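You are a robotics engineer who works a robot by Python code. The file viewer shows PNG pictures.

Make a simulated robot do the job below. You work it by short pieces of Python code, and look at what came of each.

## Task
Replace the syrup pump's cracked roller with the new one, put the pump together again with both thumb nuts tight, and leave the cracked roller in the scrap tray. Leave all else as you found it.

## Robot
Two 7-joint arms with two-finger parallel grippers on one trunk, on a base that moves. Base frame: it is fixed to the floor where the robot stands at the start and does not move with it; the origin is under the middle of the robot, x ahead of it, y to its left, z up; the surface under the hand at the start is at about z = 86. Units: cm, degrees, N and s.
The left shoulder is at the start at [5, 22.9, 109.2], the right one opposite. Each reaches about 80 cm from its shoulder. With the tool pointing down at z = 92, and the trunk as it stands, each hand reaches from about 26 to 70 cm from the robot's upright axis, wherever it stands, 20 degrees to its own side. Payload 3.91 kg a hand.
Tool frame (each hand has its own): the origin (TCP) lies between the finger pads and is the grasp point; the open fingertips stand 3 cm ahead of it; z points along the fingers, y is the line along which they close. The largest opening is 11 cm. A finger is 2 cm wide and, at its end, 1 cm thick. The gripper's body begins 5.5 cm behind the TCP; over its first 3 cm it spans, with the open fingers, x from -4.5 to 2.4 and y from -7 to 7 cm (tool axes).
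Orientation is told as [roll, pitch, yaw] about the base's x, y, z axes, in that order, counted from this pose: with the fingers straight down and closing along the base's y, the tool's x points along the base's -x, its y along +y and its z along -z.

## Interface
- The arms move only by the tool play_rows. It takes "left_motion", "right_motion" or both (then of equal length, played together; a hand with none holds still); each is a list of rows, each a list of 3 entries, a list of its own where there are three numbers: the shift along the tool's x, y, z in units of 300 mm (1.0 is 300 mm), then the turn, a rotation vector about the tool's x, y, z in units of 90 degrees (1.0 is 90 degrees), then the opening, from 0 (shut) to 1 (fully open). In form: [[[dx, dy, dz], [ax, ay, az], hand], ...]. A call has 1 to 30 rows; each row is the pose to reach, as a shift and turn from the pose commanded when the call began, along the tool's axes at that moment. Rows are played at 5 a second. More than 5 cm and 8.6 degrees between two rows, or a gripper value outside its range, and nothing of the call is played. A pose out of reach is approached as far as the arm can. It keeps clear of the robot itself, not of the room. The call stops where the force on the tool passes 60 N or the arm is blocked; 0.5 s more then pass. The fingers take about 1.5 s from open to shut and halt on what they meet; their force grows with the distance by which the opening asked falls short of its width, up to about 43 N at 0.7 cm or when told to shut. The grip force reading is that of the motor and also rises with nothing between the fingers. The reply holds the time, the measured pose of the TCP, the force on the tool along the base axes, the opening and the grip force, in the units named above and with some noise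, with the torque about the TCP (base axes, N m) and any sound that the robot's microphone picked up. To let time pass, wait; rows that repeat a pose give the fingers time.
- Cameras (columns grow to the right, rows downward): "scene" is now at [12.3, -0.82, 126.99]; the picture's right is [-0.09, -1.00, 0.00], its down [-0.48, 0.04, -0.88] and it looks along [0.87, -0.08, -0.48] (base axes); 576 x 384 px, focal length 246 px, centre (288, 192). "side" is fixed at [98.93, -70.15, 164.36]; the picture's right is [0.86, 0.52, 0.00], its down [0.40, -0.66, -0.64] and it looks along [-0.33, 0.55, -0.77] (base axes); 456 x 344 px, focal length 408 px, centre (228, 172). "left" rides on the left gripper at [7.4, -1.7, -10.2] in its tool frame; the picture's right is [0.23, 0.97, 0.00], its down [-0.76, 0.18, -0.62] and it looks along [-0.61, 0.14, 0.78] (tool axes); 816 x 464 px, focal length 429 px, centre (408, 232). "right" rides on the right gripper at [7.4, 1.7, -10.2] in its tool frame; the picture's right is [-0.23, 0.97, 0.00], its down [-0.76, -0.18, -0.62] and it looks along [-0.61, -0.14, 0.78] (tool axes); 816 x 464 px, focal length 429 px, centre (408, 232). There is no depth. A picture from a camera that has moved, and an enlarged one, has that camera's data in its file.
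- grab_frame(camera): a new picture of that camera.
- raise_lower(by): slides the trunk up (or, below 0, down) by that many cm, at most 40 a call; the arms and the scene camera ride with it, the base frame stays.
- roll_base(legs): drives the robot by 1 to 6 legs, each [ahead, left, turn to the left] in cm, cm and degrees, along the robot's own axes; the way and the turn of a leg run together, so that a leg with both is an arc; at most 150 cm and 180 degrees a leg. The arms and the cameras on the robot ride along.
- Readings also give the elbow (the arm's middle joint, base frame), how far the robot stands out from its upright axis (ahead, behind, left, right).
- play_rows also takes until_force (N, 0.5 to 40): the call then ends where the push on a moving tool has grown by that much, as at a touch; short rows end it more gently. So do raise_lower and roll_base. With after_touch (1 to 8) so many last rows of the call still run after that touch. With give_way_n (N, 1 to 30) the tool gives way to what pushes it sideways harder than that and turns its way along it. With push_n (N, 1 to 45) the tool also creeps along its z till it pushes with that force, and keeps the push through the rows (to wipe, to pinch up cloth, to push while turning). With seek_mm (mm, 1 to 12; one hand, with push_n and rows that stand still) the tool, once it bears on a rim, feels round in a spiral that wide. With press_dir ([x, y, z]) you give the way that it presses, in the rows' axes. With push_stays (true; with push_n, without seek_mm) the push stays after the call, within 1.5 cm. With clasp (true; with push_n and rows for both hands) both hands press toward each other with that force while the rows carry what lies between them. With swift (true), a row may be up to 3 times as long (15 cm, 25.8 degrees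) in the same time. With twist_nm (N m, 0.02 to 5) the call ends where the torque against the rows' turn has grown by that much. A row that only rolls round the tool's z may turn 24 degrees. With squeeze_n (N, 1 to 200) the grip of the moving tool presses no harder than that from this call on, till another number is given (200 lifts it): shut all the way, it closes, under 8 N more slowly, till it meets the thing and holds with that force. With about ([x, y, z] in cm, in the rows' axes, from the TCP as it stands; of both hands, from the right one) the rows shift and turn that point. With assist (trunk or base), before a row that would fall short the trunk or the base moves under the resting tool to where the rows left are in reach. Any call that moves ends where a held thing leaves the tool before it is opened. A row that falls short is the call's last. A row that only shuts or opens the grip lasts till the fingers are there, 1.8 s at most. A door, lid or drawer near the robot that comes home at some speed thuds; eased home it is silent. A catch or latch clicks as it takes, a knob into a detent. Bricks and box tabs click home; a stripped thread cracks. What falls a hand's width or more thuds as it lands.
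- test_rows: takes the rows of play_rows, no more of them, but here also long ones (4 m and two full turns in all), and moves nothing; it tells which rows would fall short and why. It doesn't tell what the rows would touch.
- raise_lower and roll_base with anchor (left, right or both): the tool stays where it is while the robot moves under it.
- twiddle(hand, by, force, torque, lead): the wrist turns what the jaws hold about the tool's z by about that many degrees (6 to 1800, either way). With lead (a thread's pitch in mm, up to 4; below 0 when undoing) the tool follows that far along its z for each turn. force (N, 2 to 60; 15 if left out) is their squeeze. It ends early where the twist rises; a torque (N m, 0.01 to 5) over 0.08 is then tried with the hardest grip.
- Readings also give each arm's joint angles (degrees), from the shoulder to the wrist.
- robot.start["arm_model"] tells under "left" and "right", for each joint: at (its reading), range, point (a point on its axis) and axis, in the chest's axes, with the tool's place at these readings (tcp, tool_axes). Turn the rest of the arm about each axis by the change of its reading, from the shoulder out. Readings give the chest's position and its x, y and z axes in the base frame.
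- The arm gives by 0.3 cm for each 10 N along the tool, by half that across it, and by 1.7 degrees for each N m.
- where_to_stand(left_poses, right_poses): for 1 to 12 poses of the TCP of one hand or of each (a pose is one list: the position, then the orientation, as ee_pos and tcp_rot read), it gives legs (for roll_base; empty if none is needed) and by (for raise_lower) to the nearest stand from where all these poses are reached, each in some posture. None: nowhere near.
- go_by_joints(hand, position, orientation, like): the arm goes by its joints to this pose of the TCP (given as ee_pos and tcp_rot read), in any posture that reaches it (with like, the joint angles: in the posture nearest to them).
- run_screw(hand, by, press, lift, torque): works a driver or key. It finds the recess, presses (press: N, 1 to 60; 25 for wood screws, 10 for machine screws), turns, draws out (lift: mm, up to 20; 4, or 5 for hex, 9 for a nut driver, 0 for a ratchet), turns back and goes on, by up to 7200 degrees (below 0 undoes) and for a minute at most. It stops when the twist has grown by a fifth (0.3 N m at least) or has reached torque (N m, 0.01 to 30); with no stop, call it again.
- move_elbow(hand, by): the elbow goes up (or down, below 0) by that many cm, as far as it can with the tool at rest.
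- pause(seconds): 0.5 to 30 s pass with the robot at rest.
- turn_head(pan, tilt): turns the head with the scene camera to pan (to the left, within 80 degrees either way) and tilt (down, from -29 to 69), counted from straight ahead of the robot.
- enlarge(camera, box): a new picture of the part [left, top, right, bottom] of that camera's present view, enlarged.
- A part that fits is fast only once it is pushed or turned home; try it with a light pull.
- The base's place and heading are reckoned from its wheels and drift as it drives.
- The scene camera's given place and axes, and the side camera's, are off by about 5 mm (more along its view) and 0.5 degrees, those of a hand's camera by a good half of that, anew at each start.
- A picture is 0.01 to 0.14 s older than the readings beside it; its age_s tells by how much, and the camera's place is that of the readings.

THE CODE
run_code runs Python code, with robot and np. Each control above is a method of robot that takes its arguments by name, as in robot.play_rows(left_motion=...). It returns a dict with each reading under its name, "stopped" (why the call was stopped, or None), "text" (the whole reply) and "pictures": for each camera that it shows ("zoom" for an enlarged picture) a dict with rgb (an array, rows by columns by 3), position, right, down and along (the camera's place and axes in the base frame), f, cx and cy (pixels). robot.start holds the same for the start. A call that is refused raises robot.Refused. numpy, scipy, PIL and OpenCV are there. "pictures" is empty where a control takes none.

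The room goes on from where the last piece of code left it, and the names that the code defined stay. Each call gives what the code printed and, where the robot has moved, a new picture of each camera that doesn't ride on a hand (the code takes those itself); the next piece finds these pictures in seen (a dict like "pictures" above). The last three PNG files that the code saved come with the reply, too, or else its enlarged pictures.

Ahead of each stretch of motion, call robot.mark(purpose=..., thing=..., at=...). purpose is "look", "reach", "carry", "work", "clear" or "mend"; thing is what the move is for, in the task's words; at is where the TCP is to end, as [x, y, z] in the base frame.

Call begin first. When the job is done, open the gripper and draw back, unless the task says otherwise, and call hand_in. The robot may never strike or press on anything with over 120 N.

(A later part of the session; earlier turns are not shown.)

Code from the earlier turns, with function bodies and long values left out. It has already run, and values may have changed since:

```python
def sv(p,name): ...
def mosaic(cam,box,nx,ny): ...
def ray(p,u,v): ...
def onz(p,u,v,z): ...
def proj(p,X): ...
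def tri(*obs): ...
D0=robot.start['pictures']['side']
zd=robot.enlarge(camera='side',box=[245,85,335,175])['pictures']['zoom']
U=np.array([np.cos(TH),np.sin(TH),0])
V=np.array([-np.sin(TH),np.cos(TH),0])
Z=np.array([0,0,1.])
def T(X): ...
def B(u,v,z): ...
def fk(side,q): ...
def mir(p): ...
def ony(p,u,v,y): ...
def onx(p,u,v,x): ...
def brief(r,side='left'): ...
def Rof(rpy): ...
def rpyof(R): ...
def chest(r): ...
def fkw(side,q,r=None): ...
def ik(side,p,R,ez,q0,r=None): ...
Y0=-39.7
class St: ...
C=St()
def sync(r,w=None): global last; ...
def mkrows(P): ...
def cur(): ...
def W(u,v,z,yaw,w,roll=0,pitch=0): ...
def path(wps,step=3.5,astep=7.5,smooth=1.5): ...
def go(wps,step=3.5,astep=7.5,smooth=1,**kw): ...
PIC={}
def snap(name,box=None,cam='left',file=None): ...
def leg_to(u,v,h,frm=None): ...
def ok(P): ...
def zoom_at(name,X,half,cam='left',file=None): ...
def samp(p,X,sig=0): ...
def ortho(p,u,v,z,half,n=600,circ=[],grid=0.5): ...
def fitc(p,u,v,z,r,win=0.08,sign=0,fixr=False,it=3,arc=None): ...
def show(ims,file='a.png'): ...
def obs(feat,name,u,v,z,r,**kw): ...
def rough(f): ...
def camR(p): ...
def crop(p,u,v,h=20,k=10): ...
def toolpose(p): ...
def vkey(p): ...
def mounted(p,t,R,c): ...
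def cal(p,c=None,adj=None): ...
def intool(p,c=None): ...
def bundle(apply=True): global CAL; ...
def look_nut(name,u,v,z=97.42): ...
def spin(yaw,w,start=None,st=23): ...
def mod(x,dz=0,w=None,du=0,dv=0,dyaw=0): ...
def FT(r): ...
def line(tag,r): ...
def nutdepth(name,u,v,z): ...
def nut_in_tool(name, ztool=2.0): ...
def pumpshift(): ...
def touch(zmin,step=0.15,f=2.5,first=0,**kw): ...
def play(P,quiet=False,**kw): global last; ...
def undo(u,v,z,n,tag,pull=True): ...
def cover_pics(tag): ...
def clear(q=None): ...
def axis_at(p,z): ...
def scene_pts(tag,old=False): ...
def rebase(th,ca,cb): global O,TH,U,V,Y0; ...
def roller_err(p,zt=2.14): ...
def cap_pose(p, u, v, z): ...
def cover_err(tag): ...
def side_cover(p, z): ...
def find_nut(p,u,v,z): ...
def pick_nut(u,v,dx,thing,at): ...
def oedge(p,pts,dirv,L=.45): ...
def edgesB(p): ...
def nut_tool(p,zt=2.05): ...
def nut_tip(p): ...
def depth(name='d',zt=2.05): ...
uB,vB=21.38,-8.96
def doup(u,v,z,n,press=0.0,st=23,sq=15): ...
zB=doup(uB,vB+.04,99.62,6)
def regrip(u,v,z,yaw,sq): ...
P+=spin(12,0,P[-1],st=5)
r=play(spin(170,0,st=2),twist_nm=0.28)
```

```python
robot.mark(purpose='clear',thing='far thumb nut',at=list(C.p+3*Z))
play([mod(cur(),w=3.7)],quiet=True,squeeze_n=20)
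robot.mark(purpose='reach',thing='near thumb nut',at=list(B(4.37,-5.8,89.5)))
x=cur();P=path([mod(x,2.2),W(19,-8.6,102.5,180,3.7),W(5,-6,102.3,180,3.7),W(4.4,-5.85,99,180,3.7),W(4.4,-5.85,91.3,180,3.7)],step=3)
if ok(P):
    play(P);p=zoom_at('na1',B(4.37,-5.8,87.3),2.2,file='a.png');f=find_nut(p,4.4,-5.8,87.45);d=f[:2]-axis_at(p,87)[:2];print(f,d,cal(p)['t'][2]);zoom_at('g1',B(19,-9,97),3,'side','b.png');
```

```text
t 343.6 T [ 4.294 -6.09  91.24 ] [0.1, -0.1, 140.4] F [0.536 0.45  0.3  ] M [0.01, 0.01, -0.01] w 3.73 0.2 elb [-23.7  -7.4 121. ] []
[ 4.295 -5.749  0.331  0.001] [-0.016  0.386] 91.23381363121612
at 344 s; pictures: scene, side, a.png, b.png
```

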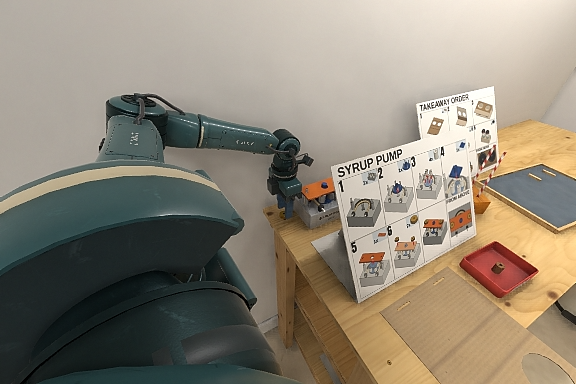

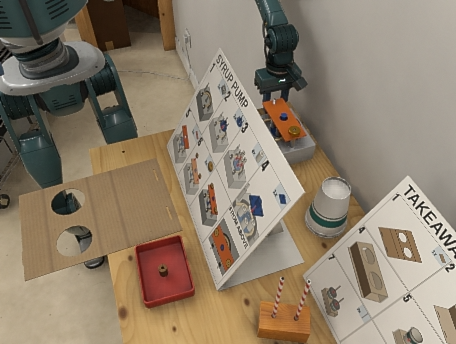

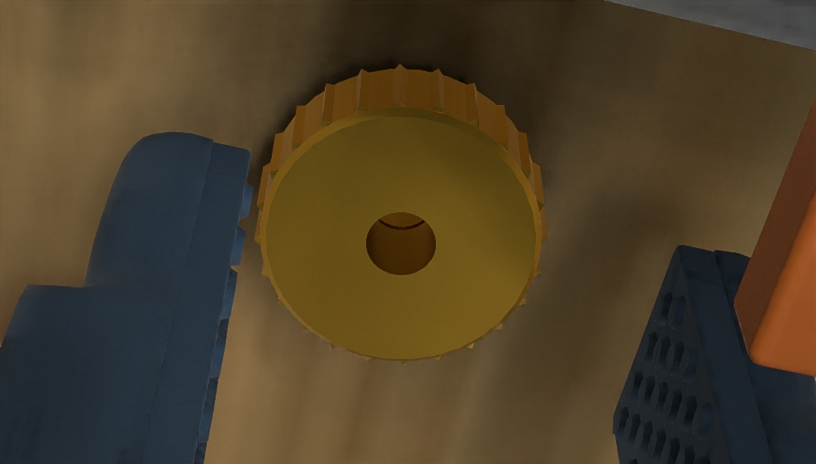

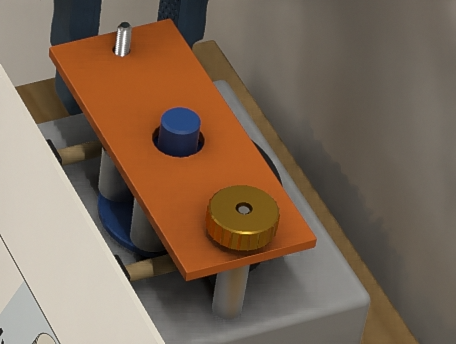

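```python
x=mod(cur(),du=0.02,dv=.3);play([mod(x,z-x[2]) for z in(90.8,90.1,89.7,89.55)])
p=zoom_at('na2',B(4.37,-5.8,87.3),2.2);f=find_nut(p,4.3,-5.75,87.45);d=f[:2]-axis_at(p,87)[:2];print(f,d,cal(p)['t'][2])
if np.linalg.norm(d)<0.25:
    x=mod(cur(),du=d[0]*.7,dv=d[1]*.7,w=0);play([x]*4,squeeze_n=20)
    robot.mark(purpose='carry',thing='near thumb nut',at=list(B(9.7,-9,99.7)))
    x=cur();P=path([mod(x,6),W(4.5,-6,102.5,187,0),W(7.5,-8,104.4,196,0),W(9.75,-8.9,104.3,200,0)],step=3)
    if ok(P):
        play(P);snap('nh',[338,133,476,211]);NT=nut_tool(PIC['nh']);print(NT)
        p=snap('sa1',[250,30,580,218],file='a.png');f=fitc(p,9.72,-9.0,97.15,.2,win=.2,sign=-1,it=6);print(f,nut_tip(p))
        show([ortho(p,9.7,-9,97.15,.8,500,circ=[f[:3]],grid=.2),ortho(p,9.7,-9,95.82,3.5,500,grid=1)],'b.png')
```

```text
t 344.7 T [ 4.403 -5.659 89.56 ] [0.1, -0.1, 140.5] F [-0.01  -0.922  0.2  ] M [0.0, 0.01, 0.03] w 3.73 0.0 elb [-22.9  -7.5 120.6] []
[ 4.342 -5.734  0.329  0.001] [-0.054 -0.056] 89.56266982321262
 t 346.2 T [ 4.409 -5.667 89.55 ] [0.1, -0.1, 140.5] F [ 0.123 -0.302  0.07 ] M [0.01, 0.0, -0.01] w 2.54 21.2 elb [-22.9  -7.5 120.6] []
 t 348.4 T [  9.825  -8.982 104.3  ] [0.0, -0.2, 160.2] F [-0.101 -0.346 -1.4  ] M [0.0, 0.01, 0.02] w 2.54 20.9 elb [-20.6  -8.1 123.4] []
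  nut hole [ 9.743 -9.007  0.328  0.   ]
[-0.024 -0.021  3.47 ]
[ 9.756 -9.023  0.198  0.002] [  9.74   -9.009 100.729]
at 348 s; pictures: scene, side, a.png, b.png
```

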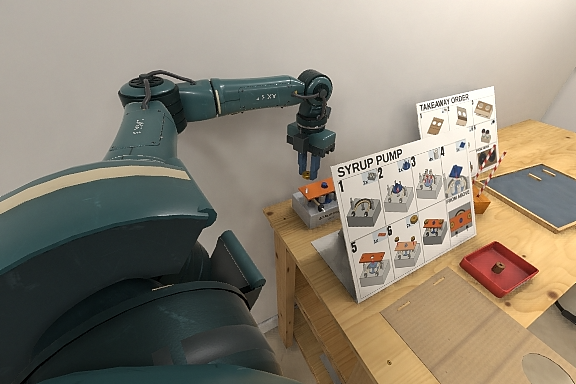

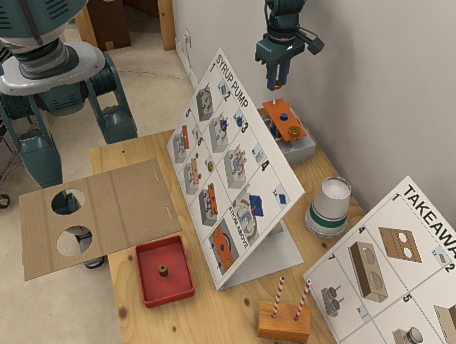

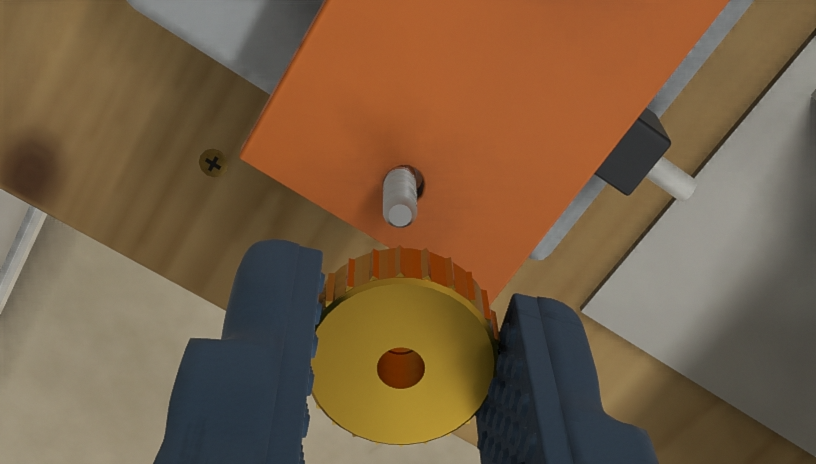

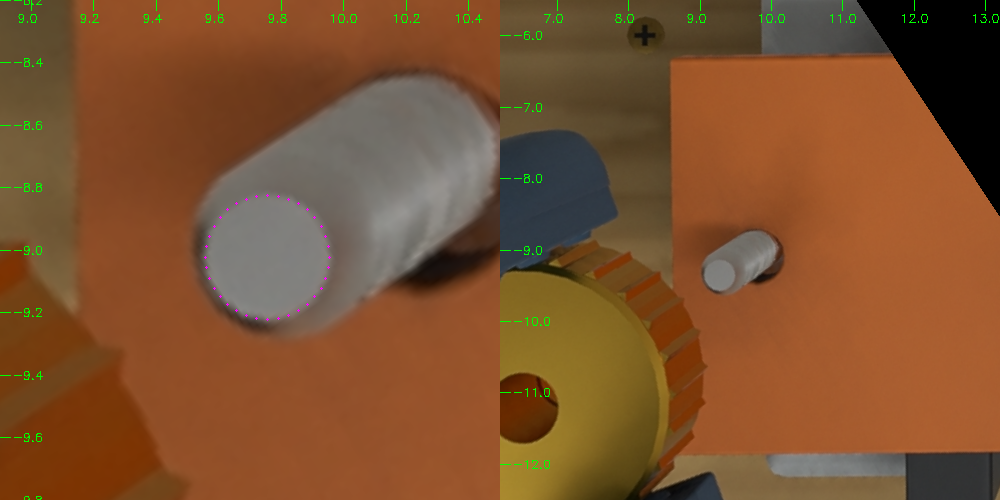

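```python
def edgesA(p):
    e=oedge(p,[B(8.58,v,95.82) for v in(-6.5,-6.6,-6.7,-6.8,-6.9)],-U,.3)[:,0];b=oedge(p,[B(u,-6.25,95.42) for u in(9.2,9.5,10.4,10.8)],V)[:,1]
    print('  edges',e,b);return np.array([np.median(e),np.median(b)])
offS=f[:2]-edgesA(PIC['sa1']);print(offS)
x=mod(cur(),du=.02,dv=0);play([mod(x,z-x[2]) for z in(103.3,102.1,101.3,100.85)])
p=snap('sa2',[250,60,560,236],file='a.png');d=edgesA(p)+offS-nut_tip(p)[:2];print(d,nut_tip(p));show([ortho(p,9.7,-9,95.82,3.5,500,grid=1)],'b.png')
```

```text
edges [8.567 8.567 8.56  8.563 8.563] [-6.32  -6.325 -6.295 -6.29 ]
[ 1.193 -2.716]
 t 349.5 T [  9.797  -8.979 100.84 ] [0.0, -0.1, 160.0] F [ 0.309 -0.524 -0.2  ] M [0.01, -0.02, -0.02] w 2.54 20.7 elb [-20.1  -8.1 122.8] []
  edges [8.53  8.537 8.53  8.533 8.823] [-6.38  -6.375 -6.34  -6.325]
[-0.057 -0.034] [ 9.783 -9.04  97.365]
at 350 s; pictures: scene, side, a.png, b.png
```

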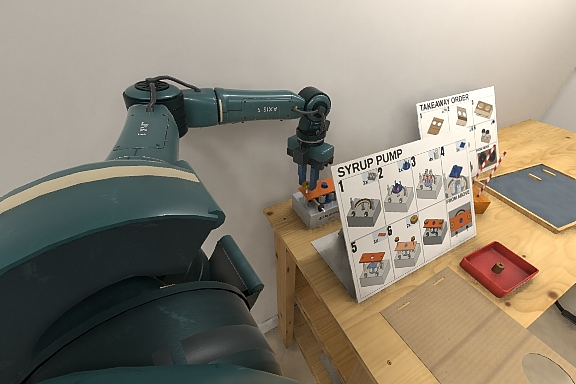

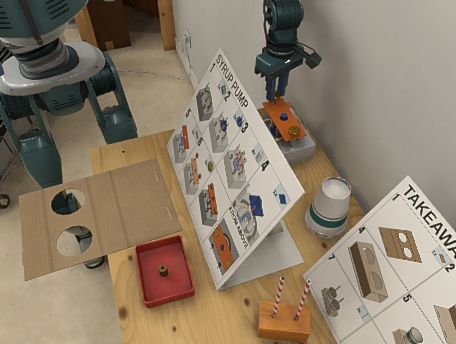

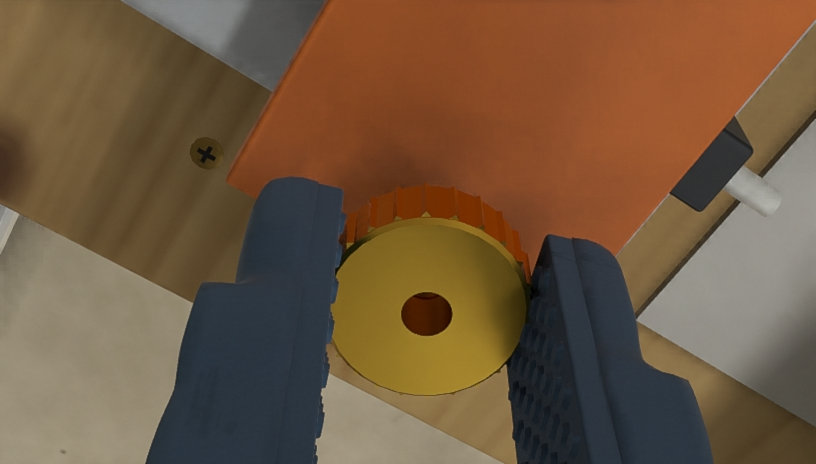

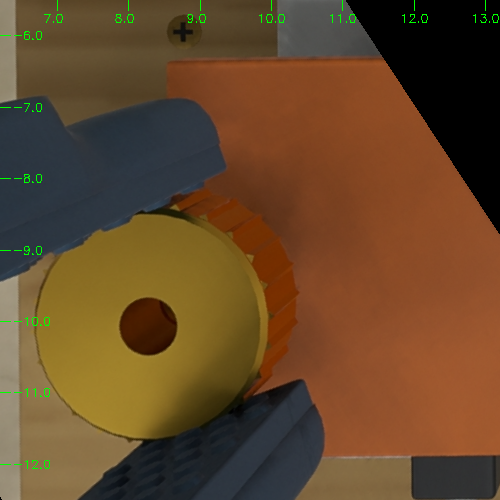

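```python
x=mod(cur(),du=-.04,dv=-.02);r=play([mod(x,-a) for a in np.arange(.05,1.7,.13)],until_force=6)
p=snap('sa3',[250,60,560,236],file='a.png');print(nut_tip(p),T(C.p),depth());sv(PIC['d'],'c.png')
```

```text
STOP stopped in row 11 (left hand): the force on the tool changed by as much as was asked; the commanded pose now lies on the row's line, as far along as the tool got
 t 352.2 T [ 9.809 -8.916 99.85 ] [0.0, -0.1, 160.1] F [-0.348  0.882  0.8  ] M [0.05, -0.06, 0.0] w 2.54 20.9 elb [-20.   -7.8 122.5] []
[ 9.755 -8.966 96.413] [ 9.73 -8.92 99.85] (0.484, array([ 0.003, -0.025]), 0.0021)
at 352 s; pictures: scene, side, a.png, c.png
```

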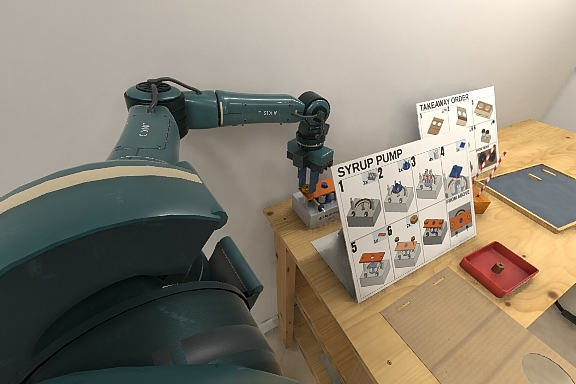

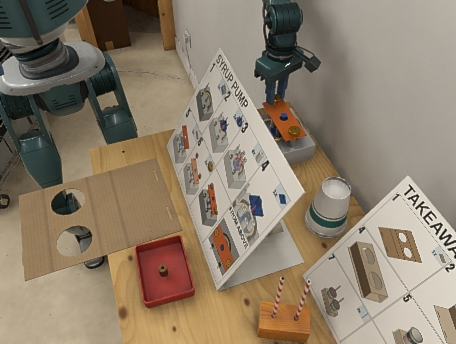

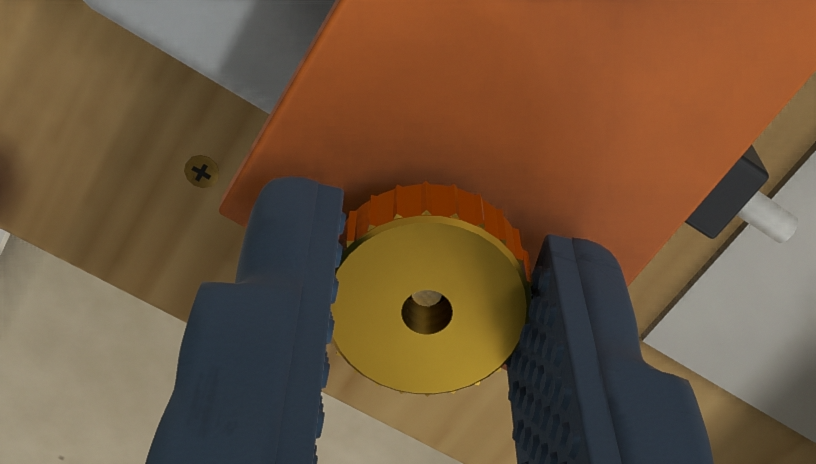

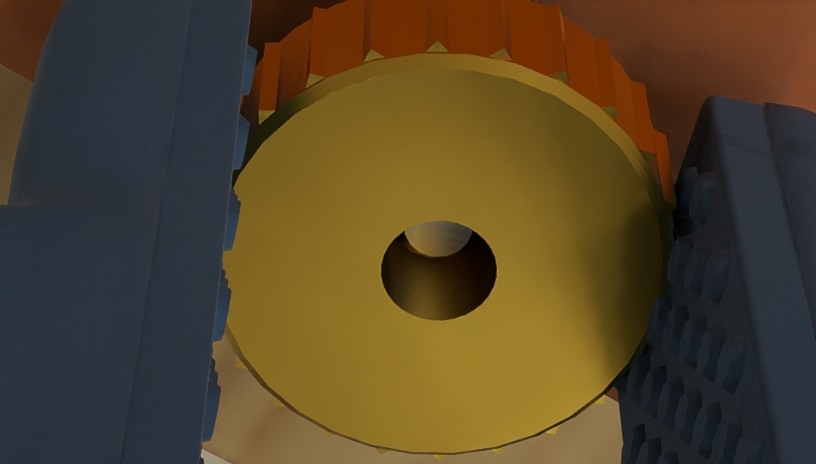

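```python
robot.mark(purpose='work',thing='near thumb nut',at=list(B(9.72,-8.93,99.35)))
uA,vA=9.72,-8.93
P=[W(uA,vA,99.6,200,0)];P+=spin(15,0,P[-1],st=16);r=play(P,twist_nm=0.2);d=depth();print(d)
z=99.7
if not r['stopped'] and d[0]<0.46:
    for i in range(6):
        r=regrip(uA,vA,z,205,15)
        if r['stopped']:break
        r=play(spin(15,0,st=23.9),quiet=True,twist_nm=0.15);line(f'stroke {i}',r);d0=d;d=depth();print('   ',d);z-=.05
        if r['stopped'] or d[0]<0.15 or d[0]>d0[0]-.025:break
print(z,pumpshift());sv(PIC['d'],'a.png')
```

```text
t 355.2 T [ 9.601 -8.948 99.78 ] [-0.2, 0.3, -24.6] F [-3.072 -0.227  0.8  ] M [-0.04, 0.05, 0.02] w 2.54 21.0 elb [-20.   -8.  122.4] []
(0.44, array([ 0.004, -0.025]), 0.002)
stroke 0 t 361.6 T [ 9.673 -9.096 99.66 ] [-0.1, -0.1, -25.2] F [-1.278 -0.811 -0.9  ] M [0.04, 0.09, -0.03] w 2.63 12.3 elb [-20.1  -8.  122.3] []
    (0.383, array([ 0.023, -0.015]), 0.0011)
stroke 1 t 367.2 T [ 9.633 -9.064 99.73 ] [0.0, 0.3, -25.0] F [-3.149 -0.291  0.2  ] M [0.01, 0.04, 0.04] w 2.63 12.8 elb [-20.   -7.7 122.2] []
    (0.337, array([ 0.021, -0.016]), 0.0011)
stroke 2 t 373.3 T [ 9.662 -8.896 99.72 ] [-0.3, -0.1, -25.0] F [-0.423  0.037  0.3  ] M [0.04, 0.02, 0.05] w 2.59 11.4 elb [-20.2  -8.  121.9] []
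    (0.275, array([ 0.052, -0.017]), 0.002)
stroke 3 t 379.0 T [ 9.7   -9.113 99.55 ] [0.0, 0.0, -25.1] F [-2.82   1.028 -0.3  ] M [0.0, 0.05, 0.02] w 2.61 11.9 elb [-20.1  -7.7 122.2] []
    (0.226, array([ 0.077, -0.015]), 0.002)
stroke 4 t 384.8 T [ 9.659 -8.925 99.58 ] [-0.1, 0.0, -25.2] F [-2.892 -0.598  1.3  ] M [0.13, 0.03, 0.06] w 2.63 11.7 elb [-20.   -8.2 122.1] []
    (0.176, array([ 0.025, -0.026]), 0.003)
stroke 5 t 390.6 T [ 9.651 -9.023 99.4  ] [0.0, -0.3, -24.9] F [-0.615  0.267  0.   ] M [0.03, -0.07, 0.0] w 2.57 12.3 elb [-20.  -8. 122.] []
    (0.126, array([ 0.106, -0.01 ]), 0.0009)
99.40000000000002 [ 0.49 -0.11]
at 391 s; pictures: scene, side, a.png
```

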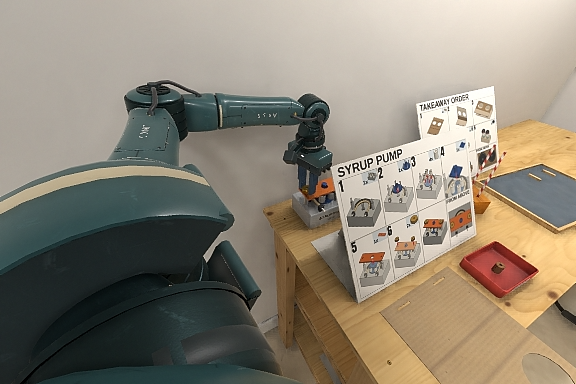

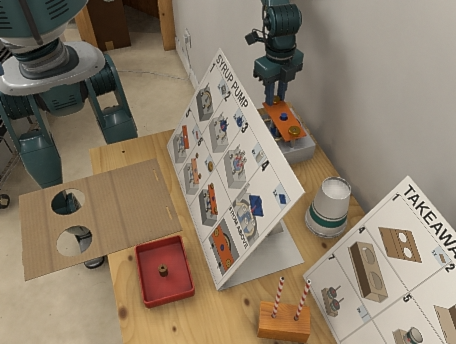

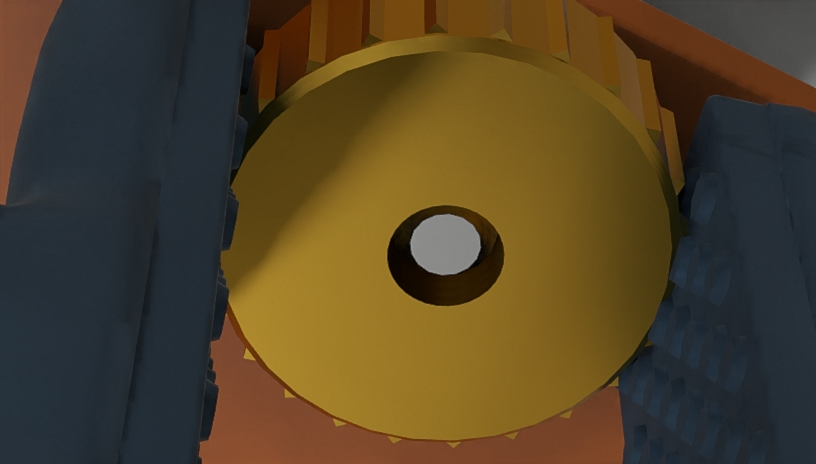

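```python
r=regrip(uA,vA-.02,99.38,205,40);line('grip',r);snap('t0',[338,133,476,211])
P=spin(100,0,st=21);P+=spin(30,0,P[-1],st=2.9);print(len(P));r=play(P,twist_nm=0.3);print(depth(),nut_in_tool('h',2.05),C.e[2]-Y0,pumpshift());show([PIC['t0']['rgb'],PIC['d']['rgb']]);print([ (k,r[k]) for k in r if k not in robot.start])
```

```text
grip t 393.8 T [ 9.623 -9.021 99.37 ] [0.1, 0.0, 165.3] F [-0.657  1.406 -0.5  ] M [0.04, -0.02, 0.03] w 2.56 43.0 elb [-20.2  -8.  121.9] []
30
STOP stopped in row 21 (left hand): the torque grew by the amount asked; the commanded pose is now the measured one
 t 399.9 T [ 9.621 -9.035 99.35 ] [0.1, -0.1, 17.9] F [-0.924  0.791  0.6  ] M [0.13, 0.09, -0.17] w 2.51 43.1 elb [-20.2  -8.  121.9] []
(0.085, array([ 0.049, -0.008]), 0.001) (array([ 0.049, -0.008]), np.float64(0.00380913620059109), (np.float64(0.091), np.float64(0.198))) 57.8804269493652 [ 0.54 -0.07]
[("left joints allow a turn about the tool's z of", [50.0, -280.0]), ('stops so far', 1), ('stopped in row 21 (left hand)', 'the torque grew by the amount asked; the commanded pose is now the measured one')]
at 400 s; pictures: scene, side, a.png
```

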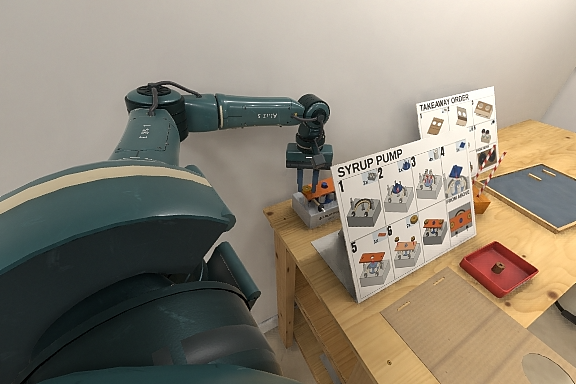

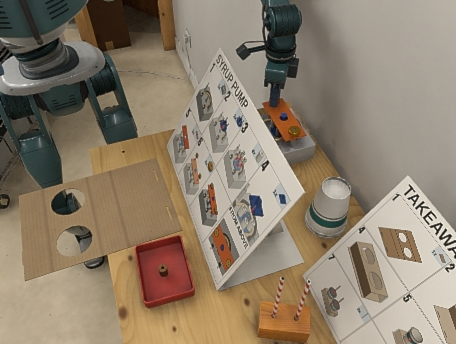

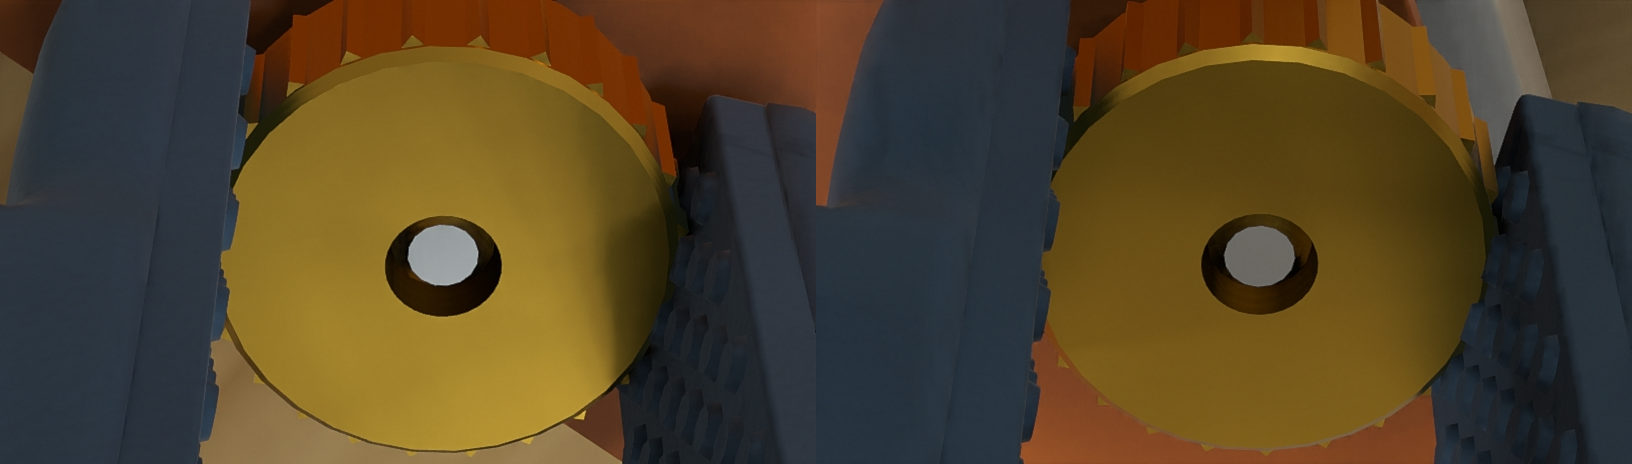

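```python
for i in range(4):
    x=mod(cur(),dyaw=-1.5);r=play([x]*2)
    if r['left_ft_torque'][2]>0.3:break
print(depth(),pumpshift());sv(PIC['d'],'a.png')
```

```text
t 400.4 T [ 9.621 -9.035 99.35 ] [0.1, -0.2, 17.6] F [-0.091  0.576 -0.6  ] M [-0.04, 0.0, 0.33] w 2.51 43.2 elb [-20.2  -8.  121.9] []
(0.085, array([ 0.05 , -0.008]), 0.001) [ 0.59 -0.08]
at 400 s; pictures: scene, side, a.png
```

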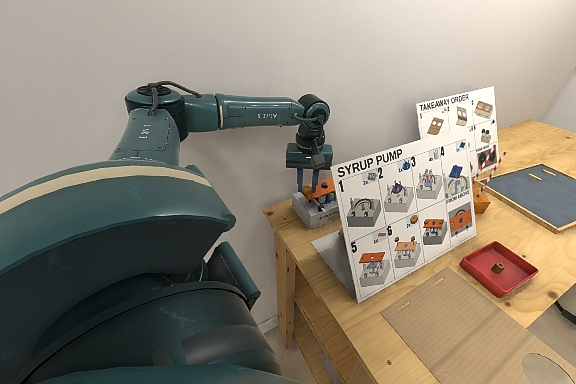

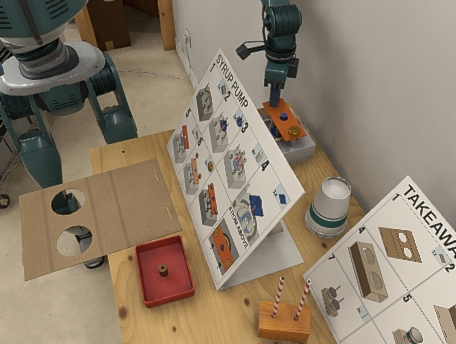

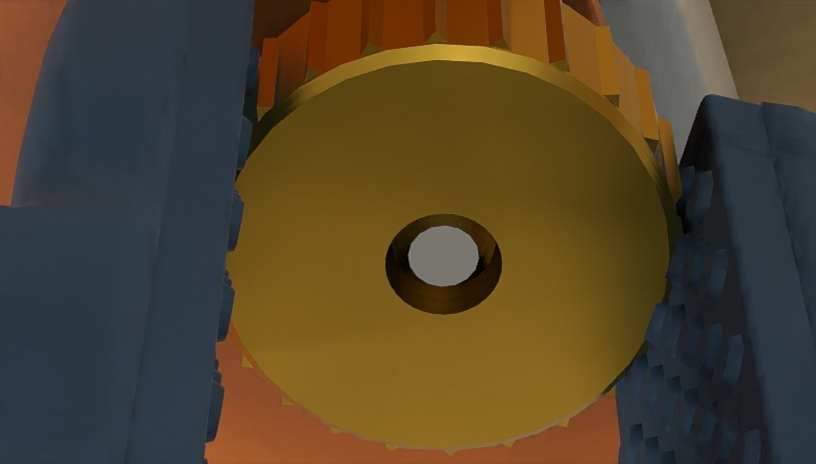

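```python
robot.mark(purpose='clear',thing='near thumb nut',at=list(B(3,-11,113)))
play([mod(cur(),w=4.2)],quiet=True,squeeze_n=200)
x=cur();P=path([mod(x,4,w=4.5),W(3,-11,113,45,8)],step=3)
if ok(P):
    play(P)
a=snap('fin',[245,85,335,175],'side');b=snap('finc',[265,165,361,229],'scene','b.png')
show([zd['rgb'],a['rgb']]);s_=snap('fins',None,'side');show([D0['rgb'],s_['rgb']],'c.png')
```

```text
t 403.4 T [  3.154 -10.908 113.06 ] [0.2, 0.0, 5.4] F [-0.591  0.549  0.1  ] M [0.01, -0.02, 0.0] w 8.1 0.0 elb [-25.3  -7.5 123. ] []
at 403 s; pictures: scene, side, b.png, a.png, c.png
```

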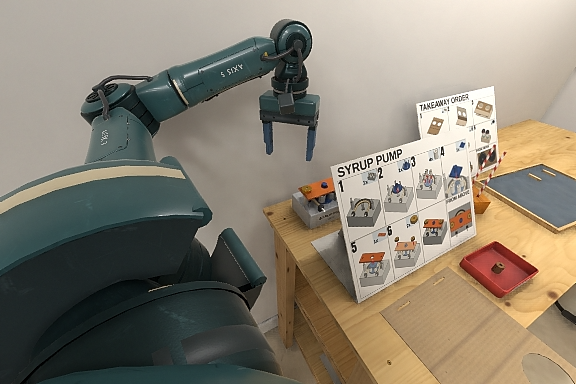

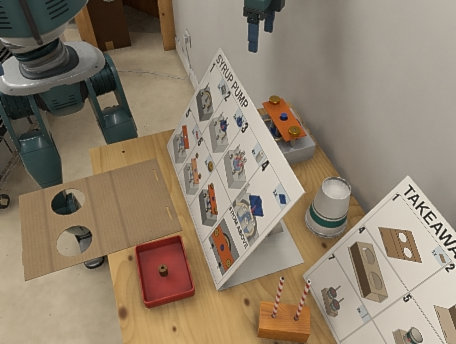

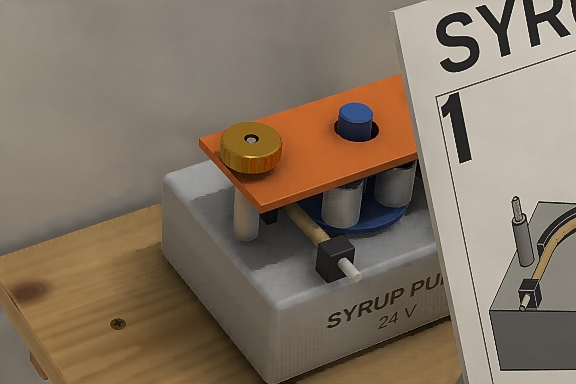

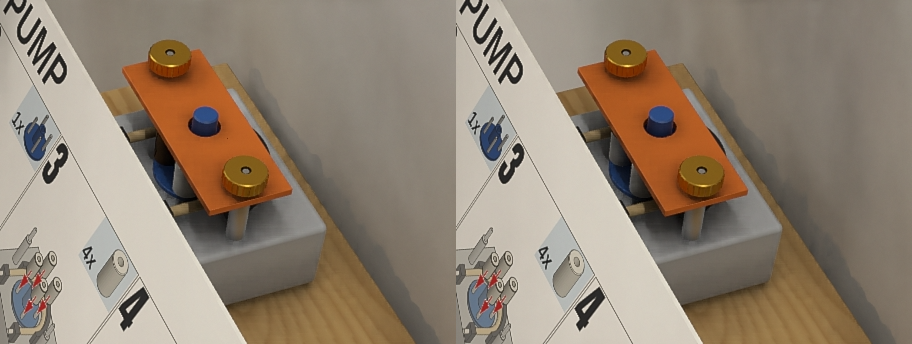

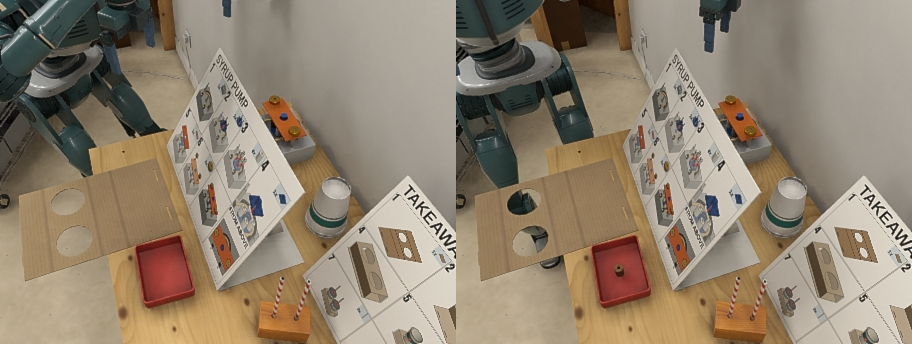

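Request:
hand_in()

```text
Handed in.
```

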